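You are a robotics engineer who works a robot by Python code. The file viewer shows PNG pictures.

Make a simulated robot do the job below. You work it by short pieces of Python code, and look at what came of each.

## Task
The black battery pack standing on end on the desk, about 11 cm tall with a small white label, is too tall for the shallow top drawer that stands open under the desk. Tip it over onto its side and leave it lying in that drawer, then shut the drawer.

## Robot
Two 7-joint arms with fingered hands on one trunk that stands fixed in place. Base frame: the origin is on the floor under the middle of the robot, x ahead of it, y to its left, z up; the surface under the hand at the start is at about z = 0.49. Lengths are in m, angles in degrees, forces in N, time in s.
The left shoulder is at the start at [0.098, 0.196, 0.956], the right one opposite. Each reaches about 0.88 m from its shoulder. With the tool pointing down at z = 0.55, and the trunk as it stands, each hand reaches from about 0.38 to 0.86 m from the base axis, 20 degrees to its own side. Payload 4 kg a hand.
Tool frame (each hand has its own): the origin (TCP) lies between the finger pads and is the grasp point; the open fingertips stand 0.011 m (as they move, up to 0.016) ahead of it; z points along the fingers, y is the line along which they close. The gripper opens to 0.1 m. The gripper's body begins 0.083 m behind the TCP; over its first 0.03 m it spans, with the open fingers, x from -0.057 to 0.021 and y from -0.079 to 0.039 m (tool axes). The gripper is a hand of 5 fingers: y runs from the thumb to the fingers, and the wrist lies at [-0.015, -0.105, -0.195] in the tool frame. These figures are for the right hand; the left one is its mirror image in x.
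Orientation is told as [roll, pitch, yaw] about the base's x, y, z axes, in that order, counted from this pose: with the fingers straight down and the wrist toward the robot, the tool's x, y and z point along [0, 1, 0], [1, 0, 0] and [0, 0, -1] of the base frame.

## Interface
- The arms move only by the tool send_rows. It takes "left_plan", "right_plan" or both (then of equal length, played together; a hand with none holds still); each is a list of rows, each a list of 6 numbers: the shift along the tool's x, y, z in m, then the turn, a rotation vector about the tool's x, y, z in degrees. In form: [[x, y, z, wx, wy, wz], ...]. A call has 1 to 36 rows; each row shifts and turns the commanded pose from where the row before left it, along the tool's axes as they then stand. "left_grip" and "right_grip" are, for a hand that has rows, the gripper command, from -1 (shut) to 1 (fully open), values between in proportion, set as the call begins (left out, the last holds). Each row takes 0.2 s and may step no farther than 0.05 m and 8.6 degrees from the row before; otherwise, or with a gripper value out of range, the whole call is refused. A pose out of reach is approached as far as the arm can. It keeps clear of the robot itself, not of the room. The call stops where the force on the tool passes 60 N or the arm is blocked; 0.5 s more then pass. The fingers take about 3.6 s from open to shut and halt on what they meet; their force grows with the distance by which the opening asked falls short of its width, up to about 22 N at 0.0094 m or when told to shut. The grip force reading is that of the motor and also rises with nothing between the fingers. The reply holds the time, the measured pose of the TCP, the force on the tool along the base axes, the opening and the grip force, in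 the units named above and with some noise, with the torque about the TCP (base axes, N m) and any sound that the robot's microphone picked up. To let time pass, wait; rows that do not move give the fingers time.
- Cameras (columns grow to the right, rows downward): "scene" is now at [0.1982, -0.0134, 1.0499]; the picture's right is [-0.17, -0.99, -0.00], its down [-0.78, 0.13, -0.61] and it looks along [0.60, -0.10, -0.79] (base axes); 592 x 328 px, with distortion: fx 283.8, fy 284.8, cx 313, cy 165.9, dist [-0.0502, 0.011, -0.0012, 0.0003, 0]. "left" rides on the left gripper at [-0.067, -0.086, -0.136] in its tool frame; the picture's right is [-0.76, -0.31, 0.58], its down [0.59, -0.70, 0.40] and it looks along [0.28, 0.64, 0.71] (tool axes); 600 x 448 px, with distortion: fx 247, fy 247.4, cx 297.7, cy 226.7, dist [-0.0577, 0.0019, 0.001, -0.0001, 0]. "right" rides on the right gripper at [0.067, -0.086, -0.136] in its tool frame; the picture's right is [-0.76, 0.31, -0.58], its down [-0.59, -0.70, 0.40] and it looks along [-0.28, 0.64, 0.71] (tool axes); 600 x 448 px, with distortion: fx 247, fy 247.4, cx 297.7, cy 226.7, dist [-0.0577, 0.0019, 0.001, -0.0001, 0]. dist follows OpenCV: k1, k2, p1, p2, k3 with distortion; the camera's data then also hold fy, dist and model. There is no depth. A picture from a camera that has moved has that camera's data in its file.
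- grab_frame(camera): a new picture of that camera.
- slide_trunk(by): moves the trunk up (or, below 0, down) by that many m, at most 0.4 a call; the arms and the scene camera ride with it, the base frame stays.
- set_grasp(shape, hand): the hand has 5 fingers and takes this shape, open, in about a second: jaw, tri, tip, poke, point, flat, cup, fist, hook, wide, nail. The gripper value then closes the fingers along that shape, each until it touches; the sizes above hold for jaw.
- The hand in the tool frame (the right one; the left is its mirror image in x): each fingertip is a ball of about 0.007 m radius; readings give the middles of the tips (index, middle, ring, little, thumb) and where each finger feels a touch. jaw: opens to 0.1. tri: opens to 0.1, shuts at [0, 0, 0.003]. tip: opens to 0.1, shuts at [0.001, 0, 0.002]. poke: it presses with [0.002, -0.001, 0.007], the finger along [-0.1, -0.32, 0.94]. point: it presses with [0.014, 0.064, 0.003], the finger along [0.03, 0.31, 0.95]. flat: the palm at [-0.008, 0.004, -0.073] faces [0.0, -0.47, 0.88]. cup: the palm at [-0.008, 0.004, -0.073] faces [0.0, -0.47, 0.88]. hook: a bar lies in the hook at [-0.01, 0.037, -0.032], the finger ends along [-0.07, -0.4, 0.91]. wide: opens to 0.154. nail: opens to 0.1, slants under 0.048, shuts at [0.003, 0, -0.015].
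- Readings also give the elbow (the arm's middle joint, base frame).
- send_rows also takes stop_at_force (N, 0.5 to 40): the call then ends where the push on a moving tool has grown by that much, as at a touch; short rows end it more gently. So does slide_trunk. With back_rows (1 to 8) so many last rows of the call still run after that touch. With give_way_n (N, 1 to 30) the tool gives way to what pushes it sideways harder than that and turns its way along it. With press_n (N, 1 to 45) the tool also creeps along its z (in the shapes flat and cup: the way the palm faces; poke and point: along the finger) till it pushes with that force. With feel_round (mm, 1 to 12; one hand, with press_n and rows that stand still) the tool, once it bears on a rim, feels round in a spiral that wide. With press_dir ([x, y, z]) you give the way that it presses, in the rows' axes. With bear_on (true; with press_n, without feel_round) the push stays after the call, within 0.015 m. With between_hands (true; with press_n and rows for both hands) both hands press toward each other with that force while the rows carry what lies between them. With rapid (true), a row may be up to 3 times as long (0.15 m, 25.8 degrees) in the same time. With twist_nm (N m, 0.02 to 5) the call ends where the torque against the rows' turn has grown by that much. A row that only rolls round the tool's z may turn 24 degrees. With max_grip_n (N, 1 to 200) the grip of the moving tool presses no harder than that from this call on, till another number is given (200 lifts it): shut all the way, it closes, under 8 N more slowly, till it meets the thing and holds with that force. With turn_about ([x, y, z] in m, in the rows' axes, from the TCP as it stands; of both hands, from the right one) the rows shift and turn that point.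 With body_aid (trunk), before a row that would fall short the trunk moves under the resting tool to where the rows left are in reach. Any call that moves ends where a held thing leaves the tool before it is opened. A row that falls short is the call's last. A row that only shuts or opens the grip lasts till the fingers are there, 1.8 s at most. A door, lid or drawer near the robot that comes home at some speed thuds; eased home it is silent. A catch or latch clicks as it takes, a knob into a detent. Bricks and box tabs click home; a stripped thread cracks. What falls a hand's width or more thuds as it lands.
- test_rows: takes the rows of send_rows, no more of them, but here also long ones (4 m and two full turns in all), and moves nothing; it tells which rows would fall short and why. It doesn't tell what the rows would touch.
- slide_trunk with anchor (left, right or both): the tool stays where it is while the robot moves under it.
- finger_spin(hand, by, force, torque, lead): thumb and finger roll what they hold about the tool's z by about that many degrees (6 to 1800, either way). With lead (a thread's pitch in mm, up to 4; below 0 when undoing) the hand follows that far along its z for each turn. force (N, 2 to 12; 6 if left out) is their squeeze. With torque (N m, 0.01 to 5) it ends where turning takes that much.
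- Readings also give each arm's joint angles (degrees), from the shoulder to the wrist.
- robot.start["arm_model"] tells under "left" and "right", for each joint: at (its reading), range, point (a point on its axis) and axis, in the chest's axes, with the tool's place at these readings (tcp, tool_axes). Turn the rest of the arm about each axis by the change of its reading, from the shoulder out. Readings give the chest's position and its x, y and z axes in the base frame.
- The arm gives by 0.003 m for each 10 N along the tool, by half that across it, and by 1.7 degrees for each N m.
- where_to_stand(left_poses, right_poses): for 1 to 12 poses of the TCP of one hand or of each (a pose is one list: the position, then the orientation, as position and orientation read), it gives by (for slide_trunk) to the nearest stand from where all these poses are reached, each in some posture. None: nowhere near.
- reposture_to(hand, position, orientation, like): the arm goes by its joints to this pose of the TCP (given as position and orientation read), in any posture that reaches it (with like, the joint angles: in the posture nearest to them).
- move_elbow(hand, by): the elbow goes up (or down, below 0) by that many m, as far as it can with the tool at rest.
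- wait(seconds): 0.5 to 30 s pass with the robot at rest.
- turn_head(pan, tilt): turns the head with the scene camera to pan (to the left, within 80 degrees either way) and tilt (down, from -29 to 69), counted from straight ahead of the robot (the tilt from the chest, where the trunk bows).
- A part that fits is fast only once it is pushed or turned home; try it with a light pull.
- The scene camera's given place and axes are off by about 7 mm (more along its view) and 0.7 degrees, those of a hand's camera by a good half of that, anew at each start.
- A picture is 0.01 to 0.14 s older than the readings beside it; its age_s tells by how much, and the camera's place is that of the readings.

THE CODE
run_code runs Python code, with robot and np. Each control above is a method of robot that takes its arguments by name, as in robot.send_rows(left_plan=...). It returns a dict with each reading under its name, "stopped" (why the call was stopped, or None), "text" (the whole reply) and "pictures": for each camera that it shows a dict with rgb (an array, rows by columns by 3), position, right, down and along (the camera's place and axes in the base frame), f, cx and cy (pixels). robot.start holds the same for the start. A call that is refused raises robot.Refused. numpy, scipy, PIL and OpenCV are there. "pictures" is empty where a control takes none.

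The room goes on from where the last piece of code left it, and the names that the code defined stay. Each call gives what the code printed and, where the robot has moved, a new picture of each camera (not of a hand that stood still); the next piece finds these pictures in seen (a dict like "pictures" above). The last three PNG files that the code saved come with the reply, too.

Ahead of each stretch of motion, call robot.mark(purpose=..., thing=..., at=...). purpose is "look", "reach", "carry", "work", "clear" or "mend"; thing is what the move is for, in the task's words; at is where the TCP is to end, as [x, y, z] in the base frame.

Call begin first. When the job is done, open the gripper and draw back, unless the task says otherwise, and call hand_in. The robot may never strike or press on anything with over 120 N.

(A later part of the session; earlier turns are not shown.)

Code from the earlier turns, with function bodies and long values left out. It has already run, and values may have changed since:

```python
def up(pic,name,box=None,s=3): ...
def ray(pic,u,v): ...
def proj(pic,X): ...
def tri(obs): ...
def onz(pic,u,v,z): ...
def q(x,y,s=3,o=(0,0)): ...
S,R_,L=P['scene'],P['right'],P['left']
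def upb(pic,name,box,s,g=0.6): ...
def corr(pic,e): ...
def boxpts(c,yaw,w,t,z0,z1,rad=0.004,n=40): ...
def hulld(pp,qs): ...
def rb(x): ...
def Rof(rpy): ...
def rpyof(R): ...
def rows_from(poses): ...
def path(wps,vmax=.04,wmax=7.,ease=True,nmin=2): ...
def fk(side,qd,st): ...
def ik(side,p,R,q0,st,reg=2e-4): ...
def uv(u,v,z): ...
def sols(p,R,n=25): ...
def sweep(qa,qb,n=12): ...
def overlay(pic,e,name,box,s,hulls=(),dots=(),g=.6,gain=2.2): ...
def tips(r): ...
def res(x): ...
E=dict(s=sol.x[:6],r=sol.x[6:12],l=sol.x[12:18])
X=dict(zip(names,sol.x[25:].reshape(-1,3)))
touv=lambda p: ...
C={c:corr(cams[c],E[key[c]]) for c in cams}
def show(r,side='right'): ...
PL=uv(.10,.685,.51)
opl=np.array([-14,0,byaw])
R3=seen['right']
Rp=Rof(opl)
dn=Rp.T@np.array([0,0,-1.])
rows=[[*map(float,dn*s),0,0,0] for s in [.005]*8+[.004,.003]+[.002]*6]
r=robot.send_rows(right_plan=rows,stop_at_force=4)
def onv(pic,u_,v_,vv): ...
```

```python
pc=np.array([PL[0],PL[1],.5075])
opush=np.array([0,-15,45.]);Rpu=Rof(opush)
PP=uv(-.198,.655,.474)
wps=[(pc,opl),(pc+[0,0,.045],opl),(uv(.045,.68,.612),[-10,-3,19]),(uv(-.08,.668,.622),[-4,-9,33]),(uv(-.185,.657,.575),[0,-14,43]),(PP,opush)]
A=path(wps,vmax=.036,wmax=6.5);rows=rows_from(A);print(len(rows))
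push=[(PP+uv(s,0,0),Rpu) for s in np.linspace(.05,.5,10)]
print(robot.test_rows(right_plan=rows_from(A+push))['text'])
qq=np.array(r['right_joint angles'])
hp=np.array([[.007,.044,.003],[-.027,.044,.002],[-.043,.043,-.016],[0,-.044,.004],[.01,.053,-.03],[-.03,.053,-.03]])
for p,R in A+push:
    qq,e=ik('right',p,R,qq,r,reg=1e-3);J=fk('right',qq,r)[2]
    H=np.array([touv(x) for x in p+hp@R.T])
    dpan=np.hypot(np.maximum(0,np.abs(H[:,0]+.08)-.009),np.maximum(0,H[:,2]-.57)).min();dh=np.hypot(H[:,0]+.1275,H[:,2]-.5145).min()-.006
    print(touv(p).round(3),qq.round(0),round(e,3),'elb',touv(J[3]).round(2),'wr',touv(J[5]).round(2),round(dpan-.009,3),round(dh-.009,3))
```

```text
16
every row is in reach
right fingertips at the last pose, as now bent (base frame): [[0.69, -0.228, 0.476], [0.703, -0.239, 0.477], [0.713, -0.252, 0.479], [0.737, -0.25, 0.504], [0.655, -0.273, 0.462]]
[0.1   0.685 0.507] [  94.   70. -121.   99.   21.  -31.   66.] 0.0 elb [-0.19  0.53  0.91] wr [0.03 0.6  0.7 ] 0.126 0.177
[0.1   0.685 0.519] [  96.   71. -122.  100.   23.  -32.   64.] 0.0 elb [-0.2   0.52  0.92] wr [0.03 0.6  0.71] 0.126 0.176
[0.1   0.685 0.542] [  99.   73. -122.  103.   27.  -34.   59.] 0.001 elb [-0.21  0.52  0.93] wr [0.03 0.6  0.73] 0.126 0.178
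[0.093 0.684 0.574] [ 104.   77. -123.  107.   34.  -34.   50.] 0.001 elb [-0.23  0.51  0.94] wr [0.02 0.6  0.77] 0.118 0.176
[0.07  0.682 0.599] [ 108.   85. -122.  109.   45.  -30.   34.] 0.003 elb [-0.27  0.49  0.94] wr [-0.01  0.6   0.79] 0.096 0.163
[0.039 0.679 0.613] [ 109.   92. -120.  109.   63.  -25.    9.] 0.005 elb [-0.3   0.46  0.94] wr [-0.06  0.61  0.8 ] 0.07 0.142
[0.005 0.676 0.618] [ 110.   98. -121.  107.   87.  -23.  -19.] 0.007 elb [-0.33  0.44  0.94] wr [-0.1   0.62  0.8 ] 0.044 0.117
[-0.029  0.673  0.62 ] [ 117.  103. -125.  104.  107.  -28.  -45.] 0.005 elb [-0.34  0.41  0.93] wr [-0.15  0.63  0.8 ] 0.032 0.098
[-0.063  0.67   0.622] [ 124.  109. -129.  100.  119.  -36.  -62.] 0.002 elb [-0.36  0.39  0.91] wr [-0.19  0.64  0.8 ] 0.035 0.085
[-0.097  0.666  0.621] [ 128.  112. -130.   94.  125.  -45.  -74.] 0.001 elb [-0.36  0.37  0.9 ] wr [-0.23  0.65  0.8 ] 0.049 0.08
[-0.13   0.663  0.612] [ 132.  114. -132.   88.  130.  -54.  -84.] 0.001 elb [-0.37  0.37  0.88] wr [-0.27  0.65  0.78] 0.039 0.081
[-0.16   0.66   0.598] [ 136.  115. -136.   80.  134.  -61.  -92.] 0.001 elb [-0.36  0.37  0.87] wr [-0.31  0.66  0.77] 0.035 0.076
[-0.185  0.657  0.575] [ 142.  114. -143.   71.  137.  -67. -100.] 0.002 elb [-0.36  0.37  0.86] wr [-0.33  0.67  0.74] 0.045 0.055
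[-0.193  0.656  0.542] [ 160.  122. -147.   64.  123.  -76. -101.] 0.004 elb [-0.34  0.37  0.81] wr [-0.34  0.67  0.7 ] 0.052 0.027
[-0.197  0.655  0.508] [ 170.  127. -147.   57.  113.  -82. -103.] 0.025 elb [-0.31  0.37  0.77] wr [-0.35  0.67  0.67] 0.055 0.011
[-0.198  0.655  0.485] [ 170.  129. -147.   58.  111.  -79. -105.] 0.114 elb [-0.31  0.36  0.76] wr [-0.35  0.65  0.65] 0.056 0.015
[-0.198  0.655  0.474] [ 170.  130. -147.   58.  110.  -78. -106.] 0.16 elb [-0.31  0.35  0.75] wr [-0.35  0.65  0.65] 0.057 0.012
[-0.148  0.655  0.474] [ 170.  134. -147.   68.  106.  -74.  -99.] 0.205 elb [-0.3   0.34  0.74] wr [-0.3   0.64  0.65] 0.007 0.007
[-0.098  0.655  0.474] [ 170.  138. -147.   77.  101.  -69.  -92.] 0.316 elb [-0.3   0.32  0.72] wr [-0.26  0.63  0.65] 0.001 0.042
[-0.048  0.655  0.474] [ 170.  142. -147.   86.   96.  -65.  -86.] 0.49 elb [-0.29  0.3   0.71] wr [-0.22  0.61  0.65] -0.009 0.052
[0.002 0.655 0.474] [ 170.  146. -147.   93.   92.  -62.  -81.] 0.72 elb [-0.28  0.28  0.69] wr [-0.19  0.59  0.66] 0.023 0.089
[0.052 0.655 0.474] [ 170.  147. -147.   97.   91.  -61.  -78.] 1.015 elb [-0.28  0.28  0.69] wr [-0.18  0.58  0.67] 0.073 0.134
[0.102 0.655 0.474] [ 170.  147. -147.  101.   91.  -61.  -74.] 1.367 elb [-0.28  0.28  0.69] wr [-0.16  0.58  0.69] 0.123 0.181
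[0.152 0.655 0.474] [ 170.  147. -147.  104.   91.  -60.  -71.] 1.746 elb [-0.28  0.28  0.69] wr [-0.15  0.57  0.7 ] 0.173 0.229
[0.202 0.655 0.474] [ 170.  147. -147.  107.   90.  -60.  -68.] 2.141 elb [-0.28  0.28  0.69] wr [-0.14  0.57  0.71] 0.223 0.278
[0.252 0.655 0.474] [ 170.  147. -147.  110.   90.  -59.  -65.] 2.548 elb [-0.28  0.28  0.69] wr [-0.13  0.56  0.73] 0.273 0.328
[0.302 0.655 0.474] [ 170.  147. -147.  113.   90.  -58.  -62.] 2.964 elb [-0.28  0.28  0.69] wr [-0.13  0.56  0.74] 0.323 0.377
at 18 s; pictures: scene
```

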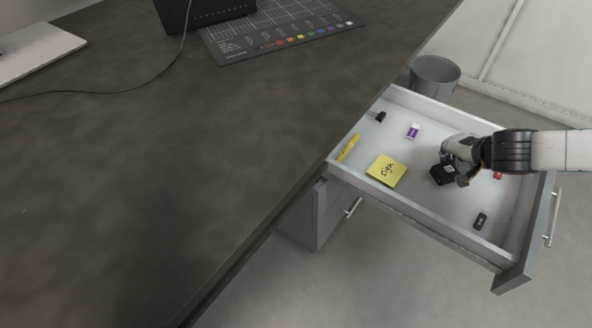

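```python
def variant(op,v=.655,u0=-.2,zt=.62,verbose=False):
    op=np.array(op,float);PP=uv(u0,v,.474)
    mix=lambda t:opl+(op-opl)*t
    wps=[(pc,opl),(pc+[0,0,.045],opl),(uv(.045,.685+(v-.685)*.2,zt-.01),mix(.25)),(uv(-.08,.685+(v-.685)*.6,zt),mix(.65)),(uv(u0+.013,v+.002,.575),mix(.95)),(PP,op)]
    A=path(wps,vmax=.036,wmax=6.5)
    push=[(PP+uv(s,0,0),Rof(op)) for s in np.linspace(.03,.51,17)]
    t=robot.test_rows(right_plan=rows_from(A+push))
    qq=np.array(r['right_joint angles']);Q=[];em=0
    for p,R in A+push:
        qq,e=ik('right',p,R,qq,r,reg=1e-3);Q.append(qq);em=max(em,e)
    print(op,v,t['text'].split('\n')[0],'| mine',round(em,3),Q[len(A)-1].round(0),Q[-1].round(0))
    return t,A
for op,v in [([0,-15,45],.655),([0,-5,45],.655),([0,-25,45],.64),([0,-15,30],.655),([0,-25,30],.655),([0,-25,20],.655),([0,-15,45],.63),([20,-20,35],.655)]:
    t,_=variant(op,v)
print(t.keys())
for x,el in sols(uv(-.2,.655,.474),Rof([0,-15,45])):print('  ',x.round(0),touv(el).round(2))
```

```text
[  0. -15.  45.] 0.655 every row is in reach | mine 3.031 [ 170.  130. -147.   57.  111.  -78. -106.] [ 170.  147. -147.  113.   90.  -58.  -62.]
[ 0. -5. 45.] 0.655 every row is in reach | mine 0.338 [ 110.   96. -147.   74.  164.  -42. -118.] [ 69.  41. -77.  58. 108. -32. -52.]
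[  0. -25.  45.] 0.64 every row is in reach | mine 2.967 [ 170.  132. -147.   52.  119.  -83. -113.] [ 170.  147. -147.  112.   94.  -58.  -64.]
[  0. -15.  30.] 0.655 every row is in reach | mine 3.002 [ 166.  132. -147.   61.  116.  -68.  -98.] [ 170.  147. -147.  114.   86.  -55.  -50.]
[  0. -25.  30.] 0.655 every row is in reach | mine 2.969 [ 170.  133. -147.   51.  124.  -74. -108.] [ 170.  147. -147.  112.   90.  -54.  -54.]
[  0. -25.  20.] 0.655 every row is in reach | mine 0.013 [  43.   82. -112.   61.   60.   66.   26.] [  72.   48. -100.   75.  126.   16.  -43.]
[  0. -15.  45.] 0.63 every row is in reach | mine 2.979 [ 170.  131. -147.   57.  110.  -81. -107.] [ 170.  147. -147.  114.   90.  -60.  -60.]
[ 20. -20.  35.] 0.655 right hand would fall short: row 15, 16 (row 15: the arm is stretched; short by 0.022 m and 0.0 degrees; another posture of the arm reaches the last pose; with body_aid the robot looks for a place from which the rows are in reach) | mine 0.859 [ 116.  102. -147.   73.  164.  -53. -106.] [ 62.  35. -64.  38. 143. -47. -79.]
dict_keys(['stopped', 'text', 'right hand would fall short', 'right fingertips at the last pose, as now bent (base frame)', 'pictures'])
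   [  29.   35.   79.   47.   36. -112. -119.] [-0.18  0.41  0.7 ]
   [  33.   35.   85.   47.   28. -114. -122.] [-0.16  0.42  0.7 ]
   [   6.   45.   43.   47.   89.  -93. -108.] [-0.26  0.38  0.73]
   [   2.   48.   36.   47.   99.  -89. -109.] [-0.27  0.38  0.74]
   [  -1.   52.   28.   47.  110.  -84. -110.] [-0.29  0.38  0.76]
   [  -5.   58.   16.   47.  125.  -78. -113.] [-0.3   0.39  0.78]
   [  -7.   64.    2.   47.  141.  -73. -118.] [-0.31  0.41  0.81]
   [  -5.   71.  -16.   47.  160.  -69. -125.] [-0.31  0.42  0.83]
   [  32.   79.  -84.   47. -164.  -69. -139.] [-0.28  0.46  0.87]
   [  63.   77. -129.   47. -147.  -72. -146.] [-0.26  0.48  0.88]
   [  3.  48.  37.  47. -82.  89.  71.] [-0.27  0.38  0.74]
   [ 66.  44. 134.  47. 127. 108.  28.] [-0.13  0.5   0.79]
   [ 71.  48. 144.  47. 113. 103.  25.] [-0.14  0.51  0.81]
   [ -7.  68.  -7.  47. -28.  71.  59.] [-0.31  0.41  0.82]
   [ 72.  49. 147.  47. 108. 101.  24.] [-0.14  0.52  0.82]
   [ 72.  49. 147.  47. 108. 101.  24.] [-0.14  0.52  0.82]
   [ 11.  77. -52.  47.   3.  68.  46.] [-0.29  0.45  0.86]
   [  65.   77. -134.   47.   36.   72.   33.] [-0.26  0.49  0.88]
   [  72.   75. -147.   47.   43.   74.   31.] [-0.25  0.49  0.88]
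at 18 s; pictures: scene
```

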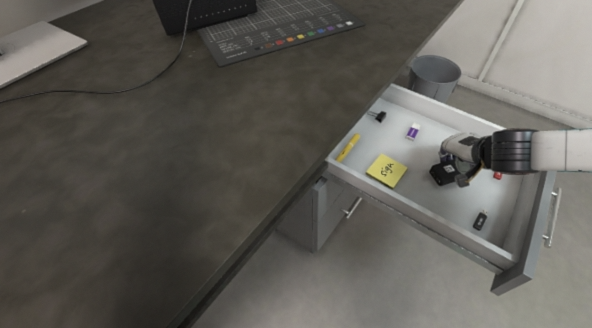

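```python
t,A=variant([0,-15,45],.648,-.203)
rows=rows_from(A);PP=A[-1][0]
if t['text'].startswith('every row'):
    robot.mark(purpose='clear',thing='black battery pack',at=(pc+[0,0,.045]).tolist())
    r=robot.send_rows(right_plan=[[0]*6],right_grip=.32);show(r)
    if r['right_gripper_width']>.058:
        robot.mark(purpose='reach',thing='top drawer',at=PP.tolist())
        r=robot.send_rows(right_plan=rows);show(r)
```

```text
[  0. -15.  45.] 0.648 every row is in reach | mine 2.99 [ 170.  130. -147.   56.  111.  -80. -107.] [ 170.  147. -147.  113.   90.  -59.  -62.]
t 19.9 stopped None
right_position: [0.5561, -0.4141, 0.5068]
right_orientation: [-14.2, -0.1, 9.4]
right_contact_force: [0.5, 0.0, 0.8]
right_mean force: [0.14, -0.04, 0.6]
right_wrist_torque: [0.04, 0.01, 0.0]
right_gripper_width: 0.0672
right_grasp_force: 0.1
right_shape: jaw
right_fingertips: [[0.0057, 0.0402, 0.0046], [-0.0106, 0.0401, 0.0041], [-0.0279, 0.0403, 0.0002], [-0.0426, 0.0536, -0.021], [0.0004, -0.0426, 0.0029]]
right_joint angles: [93.5, 69.7, -121.1, 98.6, 20.4, -31.4, 65.9]
right_elbow: [0.2354, -0.5077, 0.9103]
right joints allow a turn about the tool's z of: [160.0, -20.0]
t 25.5 stopped None
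right_position: [0.3151, -0.6023, 0.4728]
right_orientation: [0.0, -15.1, 45.1]
right_contact_force: [-0.4, 0.5, 0.4]
right_wrist_torque: [-0.06, 0.0, 0.0]
right_gripper_width: 0.0656
right_grasp_force: 0.1
right_shape: jaw
right_fingertips: [[0.0057, 0.0402, 0.0046], [-0.0106, 0.0401, 0.0041], [-0.0269, 0.0414, 0.0016], [-0.0425, 0.0407, -0.0153], [-0.0001, -0.0419, 0.0029]]
right_joint angles: [-2.1, 75.5, -31.9, 48.5, -5.4, 67.5, 49.1]
right_elbow: [0.0922, -0.525, 0.8499]
right joints allow a turn about the tool's z of: [120.0, -230.0]
at 26 s; pictures: scene, right
```

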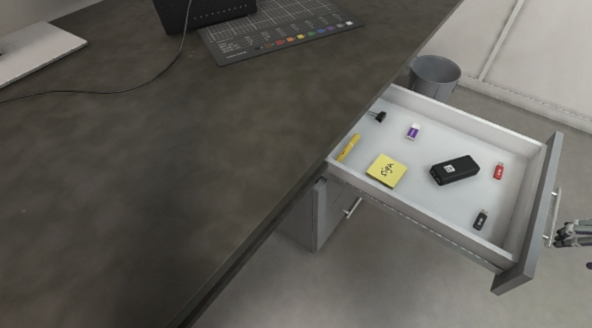

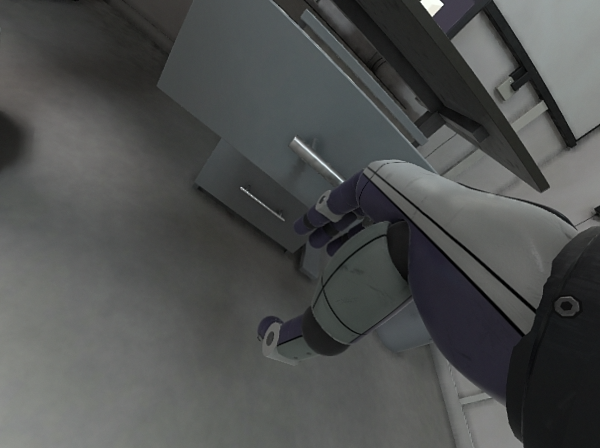

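```python
S5=seen['scene'];R5=seen['right']
robot.mark(purpose='reach',thing='top drawer',at=uv(-.155,.648,.474).tolist())
r=robot.set_grasp(shape='fist',hand='right');show(r)
R6=robot.grab_frame(camera='right')['pictures']['right'];S6=robot.grab_frame(camera='scene')['pictures']['scene']
hb=[X['handle_near'],X['handle_far'],X['front_top_near_out']]
overlay(R6,E['r'],'r.png',(150,0,520,330),4,dots=hb+list(tips(r)),gain=1.5,g=.7)
overlay(S6,E['s'],'s.png',(400,120,592,310),7,dots=hb+list(tips(r)),gain=1.2,g=.9)
```

```text
t 27.1 stopped None
right_position: [0.3146, -0.6022, 0.4728]
right_orientation: [0.0, -15.0, 45.1]
right_contact_force: [-0.1, 0.0, -1.2]
right_wrist_torque: [0.01, -0.04, 0.0]
right_gripper_width: 0.0001
right_grasp_force: 0.0
right_shape: fist
right_fingertips: [[0.0041, -0.0161, -0.043], [-0.0098, -0.0175, -0.0423], [-0.0239, -0.0196, -0.0421], [-0.0354, -0.0188, -0.0465], [0.0225, 0.0194, -0.0169]]
right_joint angles: [-2.6, 75.7, -31.8, 48.9, -5.0, 67.2, 48.8]
right_elbow: [0.0904, -0.5261, 0.8519]
at 27 s; pictures: scene, right, r.png, s.png
```

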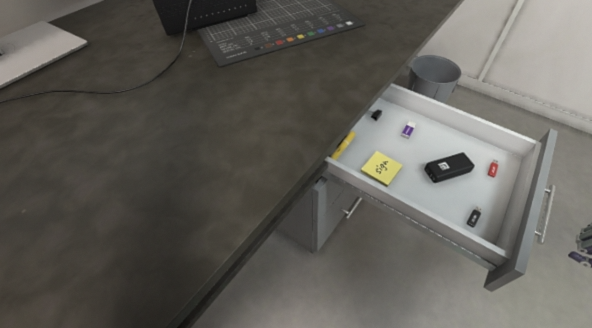

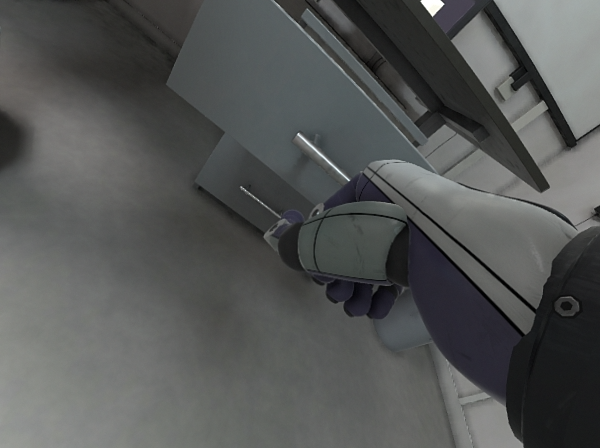

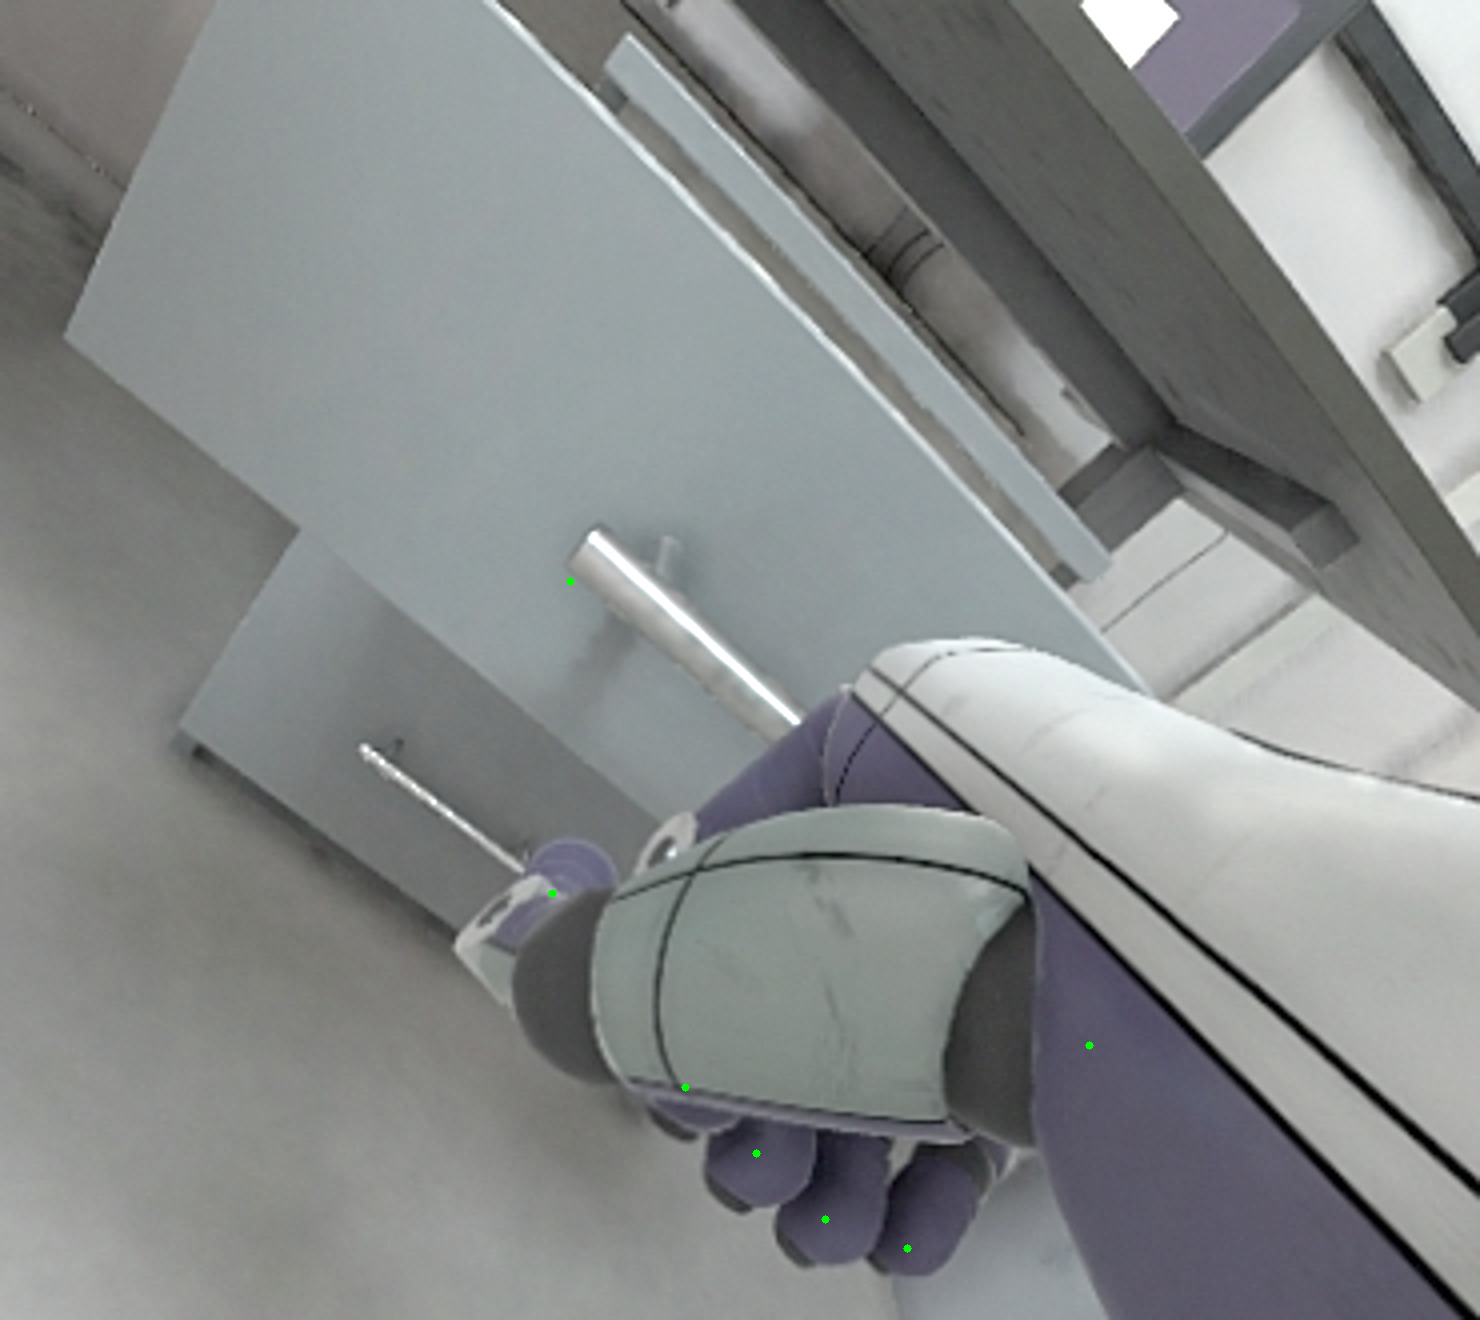

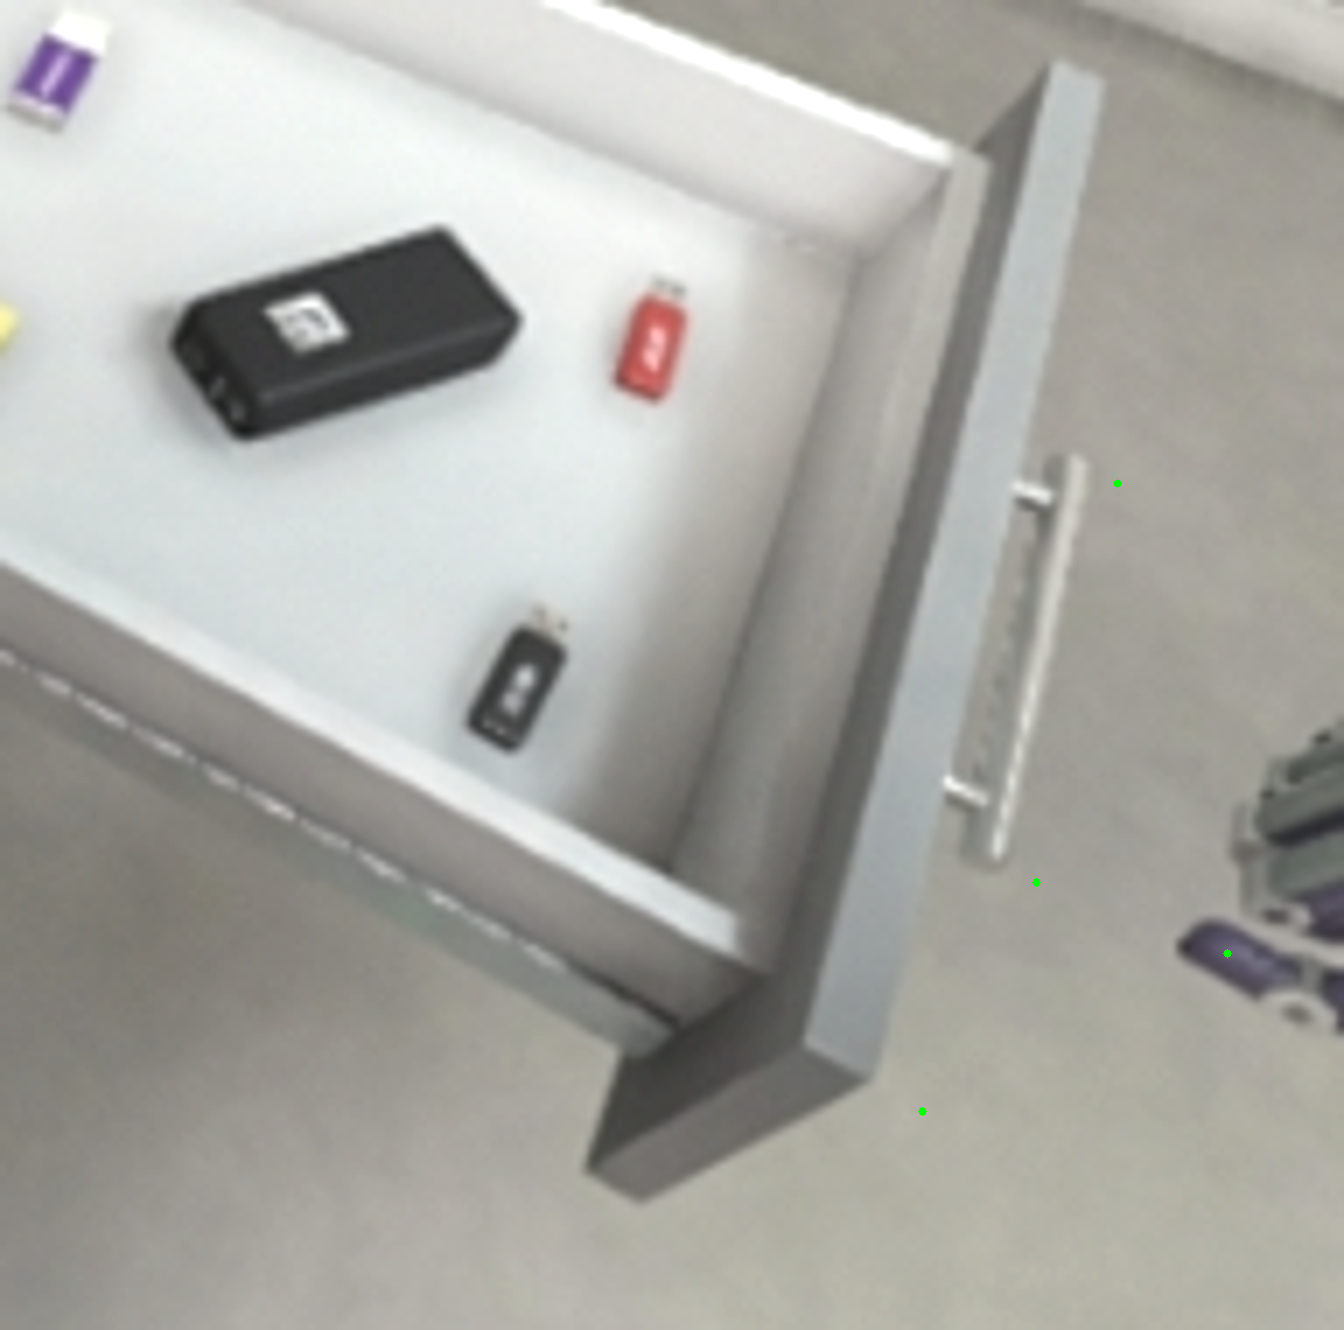

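```python
c6=corr(R6,E['r']);s6=corr(S6,E['s'])
for nm,o in dict(handle=[(c6,*q(585,547,4,(150,0))),(s6,*q(990,862,7,(400,120)))],
  lowhandle=[(c6,*q(362,748,4,(150,0))),(C['s'],*q(697,706,8,(260,130)))],
  cabtop_near=[(c6,*q(629,34,4,(150,0))),(C['r'],*q(255,203,7,(0,130)))],
  cabtop_far=[(c6,*q(1112,560,4,(150,0))),(C['r'],*q(1678,277,7,(0,130))),(corr(R3,E['r']),*q(697,478,5,(250,0)))],
  front_bot=[(c6,*q(65,335,4,(150,0))),(s6,*q(640,1203,7,(400,120)))]).items():
    x,e=tri(o);print(nm,touv(x),e)
steps=[.008,.014,.014,.011,.007,.005,.005,.005,.007,.009,.011,.013,.015]+[.016]*17+[.015,.013,.011,.009,.007,.005]
du=Rpu.T@uv(1,0,0)
rows=[[*map(float,du*s),0,0,0] for s in steps];print(len(rows),-.203+sum(steps))
print(robot.test_rows(right_plan=rows)['text'])
print(robot.test_rows(right_plan=[[*map(float,du*.026),0,0,0]]*20)['text'])
```

```text
handle [-0.1139  0.5984  0.5168] [0.001, 0.001]
lowhandle [0.3133 0.5971 0.1594] [0.0005, 0.0005]
cabtop_near [0.3523 0.4729 0.5989] [0.0002, 0.0002]
cabtop_far [0.3531 0.888  0.5987] [0.0011, 0.0011, 0.0017]
front_bot [-0.073   0.4736  0.4596] [0.0003, 0.0003]
36 0.253
every row is in reach
right fingertips at the last pose, as now bent (base frame): [[0.616, -0.295, 0.512], [0.625, -0.306, 0.51], [0.633, -0.317, 0.51], [0.641, -0.325, 0.515], [0.632, -0.253, 0.496]]
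every row is in reach
right fingertips at the last pose, as now bent (base frame): [[0.66, -0.25, 0.511], [0.669, -0.261, 0.51], [0.678, -0.273, 0.509], [0.686, -0.28, 0.514], [0.676, -0.209, 0.495]]
at 27 s; pictures: scene
```

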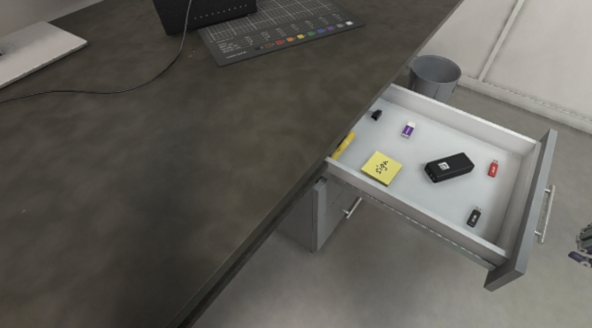

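```python
robot.mark(purpose='work',thing='top drawer',at=uv(.288,.648,.474).tolist())
r=robot.send_rows(right_plan=rows);show(r);print(touv(r['right_position']))
```

```text
t 34.7 stopped None
right_position: [0.6366, -0.2795, 0.4754]
right_orientation: [0.2, -15.2, 44.8]
right_contact_force: [-0.8, -2.5, -0.6]
right_wrist_torque: [0.13, -0.04, -0.06]
right_gripper_width: 0.0001
right_grasp_force: 0.1
right_shape: fist
right_fingertips: [[0.0034, -0.0162, -0.0432], [-0.0091, -0.0189, -0.0444], [-0.0229, -0.0221, -0.049], [-0.0341, -0.0199, -0.0552], [0.0193, 0.0166, -0.0193]]
right_touch: [-, [-0.0107, 0.031, -0.0346], -, -, -]
right_joint angles: [55.0, 50.9, -64.7, 68.0, -56.5, 28.0, 108.0]
right_elbow: [0.2606, -0.4461, 0.7799]
right joints allow a turn about the tool's z of: [10.0, -60.0]
[0.2525 0.6478 0.4754]
at 35 s; pictures: scene, right
```

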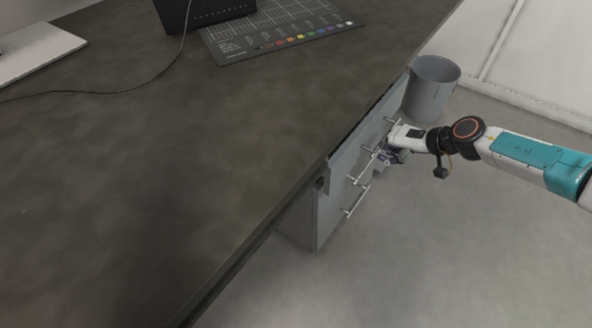

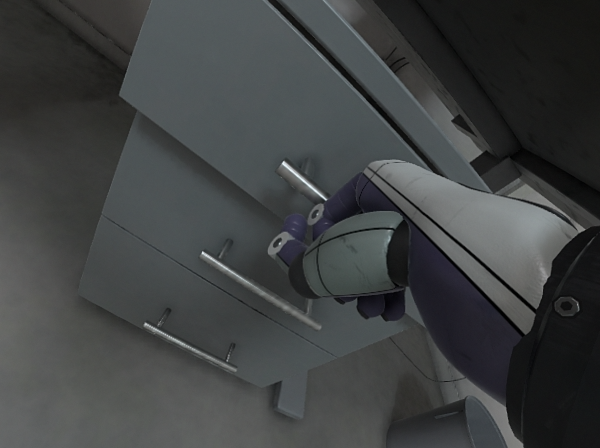

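```python
steps=[.004]*5+[.003]*3+[.002]*9
rows=[[*map(float,du*s),0,0,0] for s in steps]
robot.mark(purpose='work',thing='top drawer',at=uv(.288,.648,.474).tolist())
r=robot.send_rows(right_plan=rows,stop_at_force=12);show(r);print(touv(r['right_position']))
```

```text
t 38.1 stopped stopped in row 14 (right hand): the force on the tool changed by as much as was asked; the commanded pose now lies on the row's line, as far along as the tool got
right_position: [0.66, -0.2546, 0.4742]
right_orientation: [0.0, -15.4, 44.8]
right_contact_force: [-5.0, -4.5, -0.2]
right_wrist_torque: [0.21, -0.18, -0.05]
right_gripper_width: 0.0001
right_grasp_force: 0.0
right_shape: fist
right_fingertips: [[0.0034, -0.0162, -0.0432], [-0.0098, -0.0194, -0.0455], [-0.0229, -0.0221, -0.049], [-0.0341, -0.0199, -0.0552], [0.0193, 0.0166, -0.0193]]
right_touch: [-, [-0.0099, 0.0314, -0.0353], -, -, -]
right_joint angles: [58.1, 46.6, -66.5, 64.2, -58.3, 27.7, 109.8]
right_elbow: [0.2816, -0.4262, 0.7751]
right joints allow a turn about the tool's z of: [10.0, -50.0]
heard: click
stopped in row 14 (right hand): the force on the tool changed by as much as was asked; the commanded pose now lies on the row's line, as far along as the tool got
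[0.2867 0.6467 0.4742]
at 38 s; pictures: scene, right
```

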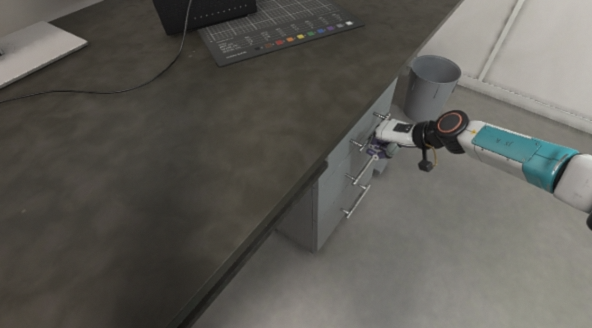

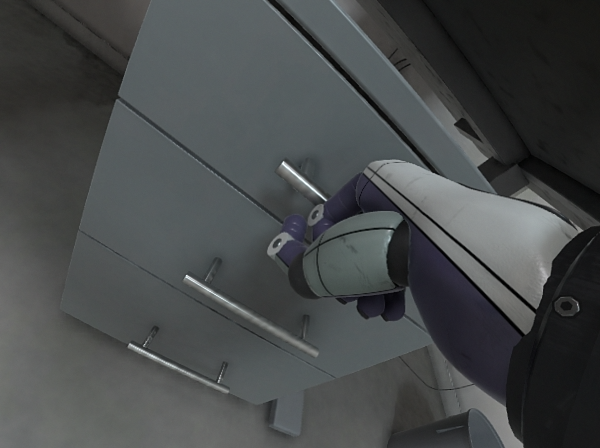

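```python
p=np.array(r['right_position']);o=np.array(r['right_orientation'])
end=p+uv(-.18,0,.05)
A=path([(p,o),(p+uv(-.04,0,0),o),(end,o)],vmax=.035);rows=rows_from(A)
t=robot.test_rows(right_plan=rows)['text'];print(t)
if t.startswith('every row'):
    robot.mark(purpose='clear',thing='top drawer',at=end.tolist())
    r=robot.send_rows(right_plan=rows);show(r)
    if r['stopped'] is None:
        r=robot.set_grasp(shape='jaw',hand='right');show(r)
```

```text
every row is in reach
right fingertips at the last pose, as now bent (base frame): [[0.513, -0.398, 0.564], [0.521, -0.411, 0.565], [0.527, -0.423, 0.568], [0.535, -0.43, 0.573], [0.529, -0.36, 0.548]]
t 40.0 stopped None
right_position: [0.5359, -0.3825, 0.5248]
right_orientation: [-0.1, -15.2, 44.9]
right_contact_force: [-0.7, 0.4, -0.9]
right_wrist_torque: [0.0, -0.03, 0.01]
right_gripper_width: 0.0001
right_grasp_force: 0.1
right_shape: fist
right_fingertips: [[0.0036, -0.0163, -0.0433], [-0.0085, -0.0191, -0.0453], [-0.0229, -0.0221, -0.049], [-0.0341, -0.0199, -0.0552], [0.0193, 0.0166, -0.0193]]
right_joint angles: [38.5, 72.9, -53.3, 84.8, -40.5, 30.1, 95.5]
right_elbow: [0.1647, -0.5188, 0.8498]
right joints allow a turn about the tool's z of: [20.0, -270.0]
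t 40.9 stopped None
right_position: [0.5361, -0.3825, 0.5245]
right_orientation: [0.0, -15.2, 44.9]
right_contact_force: [0.5, 0.9, -0.3]
right_wrist_torque: [0.01, -0.01, 0.0]
right_gripper_width: 0.0912
right_grasp_force: 0.1
right_shape: jaw
right_fingertips: [[0.0059, 0.0527, 0.0011], [-0.0102, 0.0508, 0.0038], [-0.0274, 0.048, 0.0033], [-0.0443, 0.0445, -0.0164], [0.0012, -0.0536, 0.0026]]
right_joint angles: [38.6, 72.8, -53.4, 84.7, -40.6, 30.3, 95.6]
right_elbow: [0.1647, -0.5188, 0.8498]
at 41 s; pictures: scene, right
```

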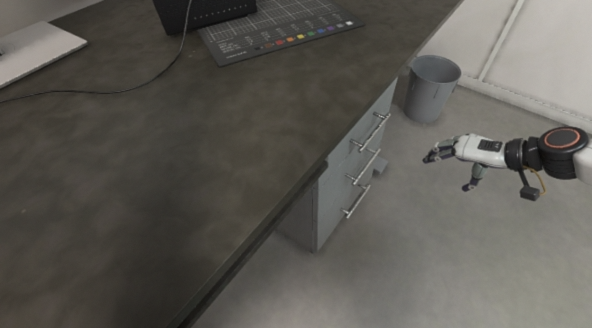

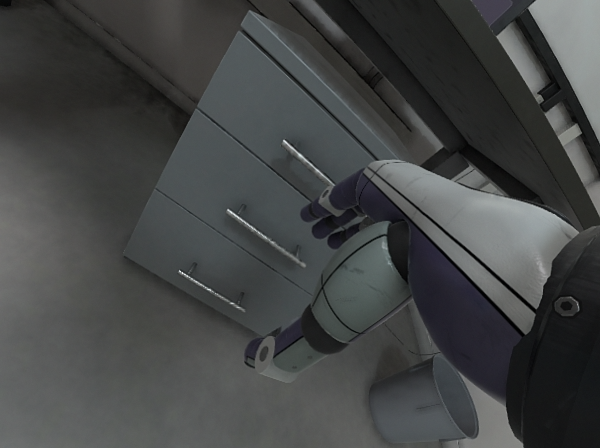

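Request:
hand_in()

```text
Handed in.
```

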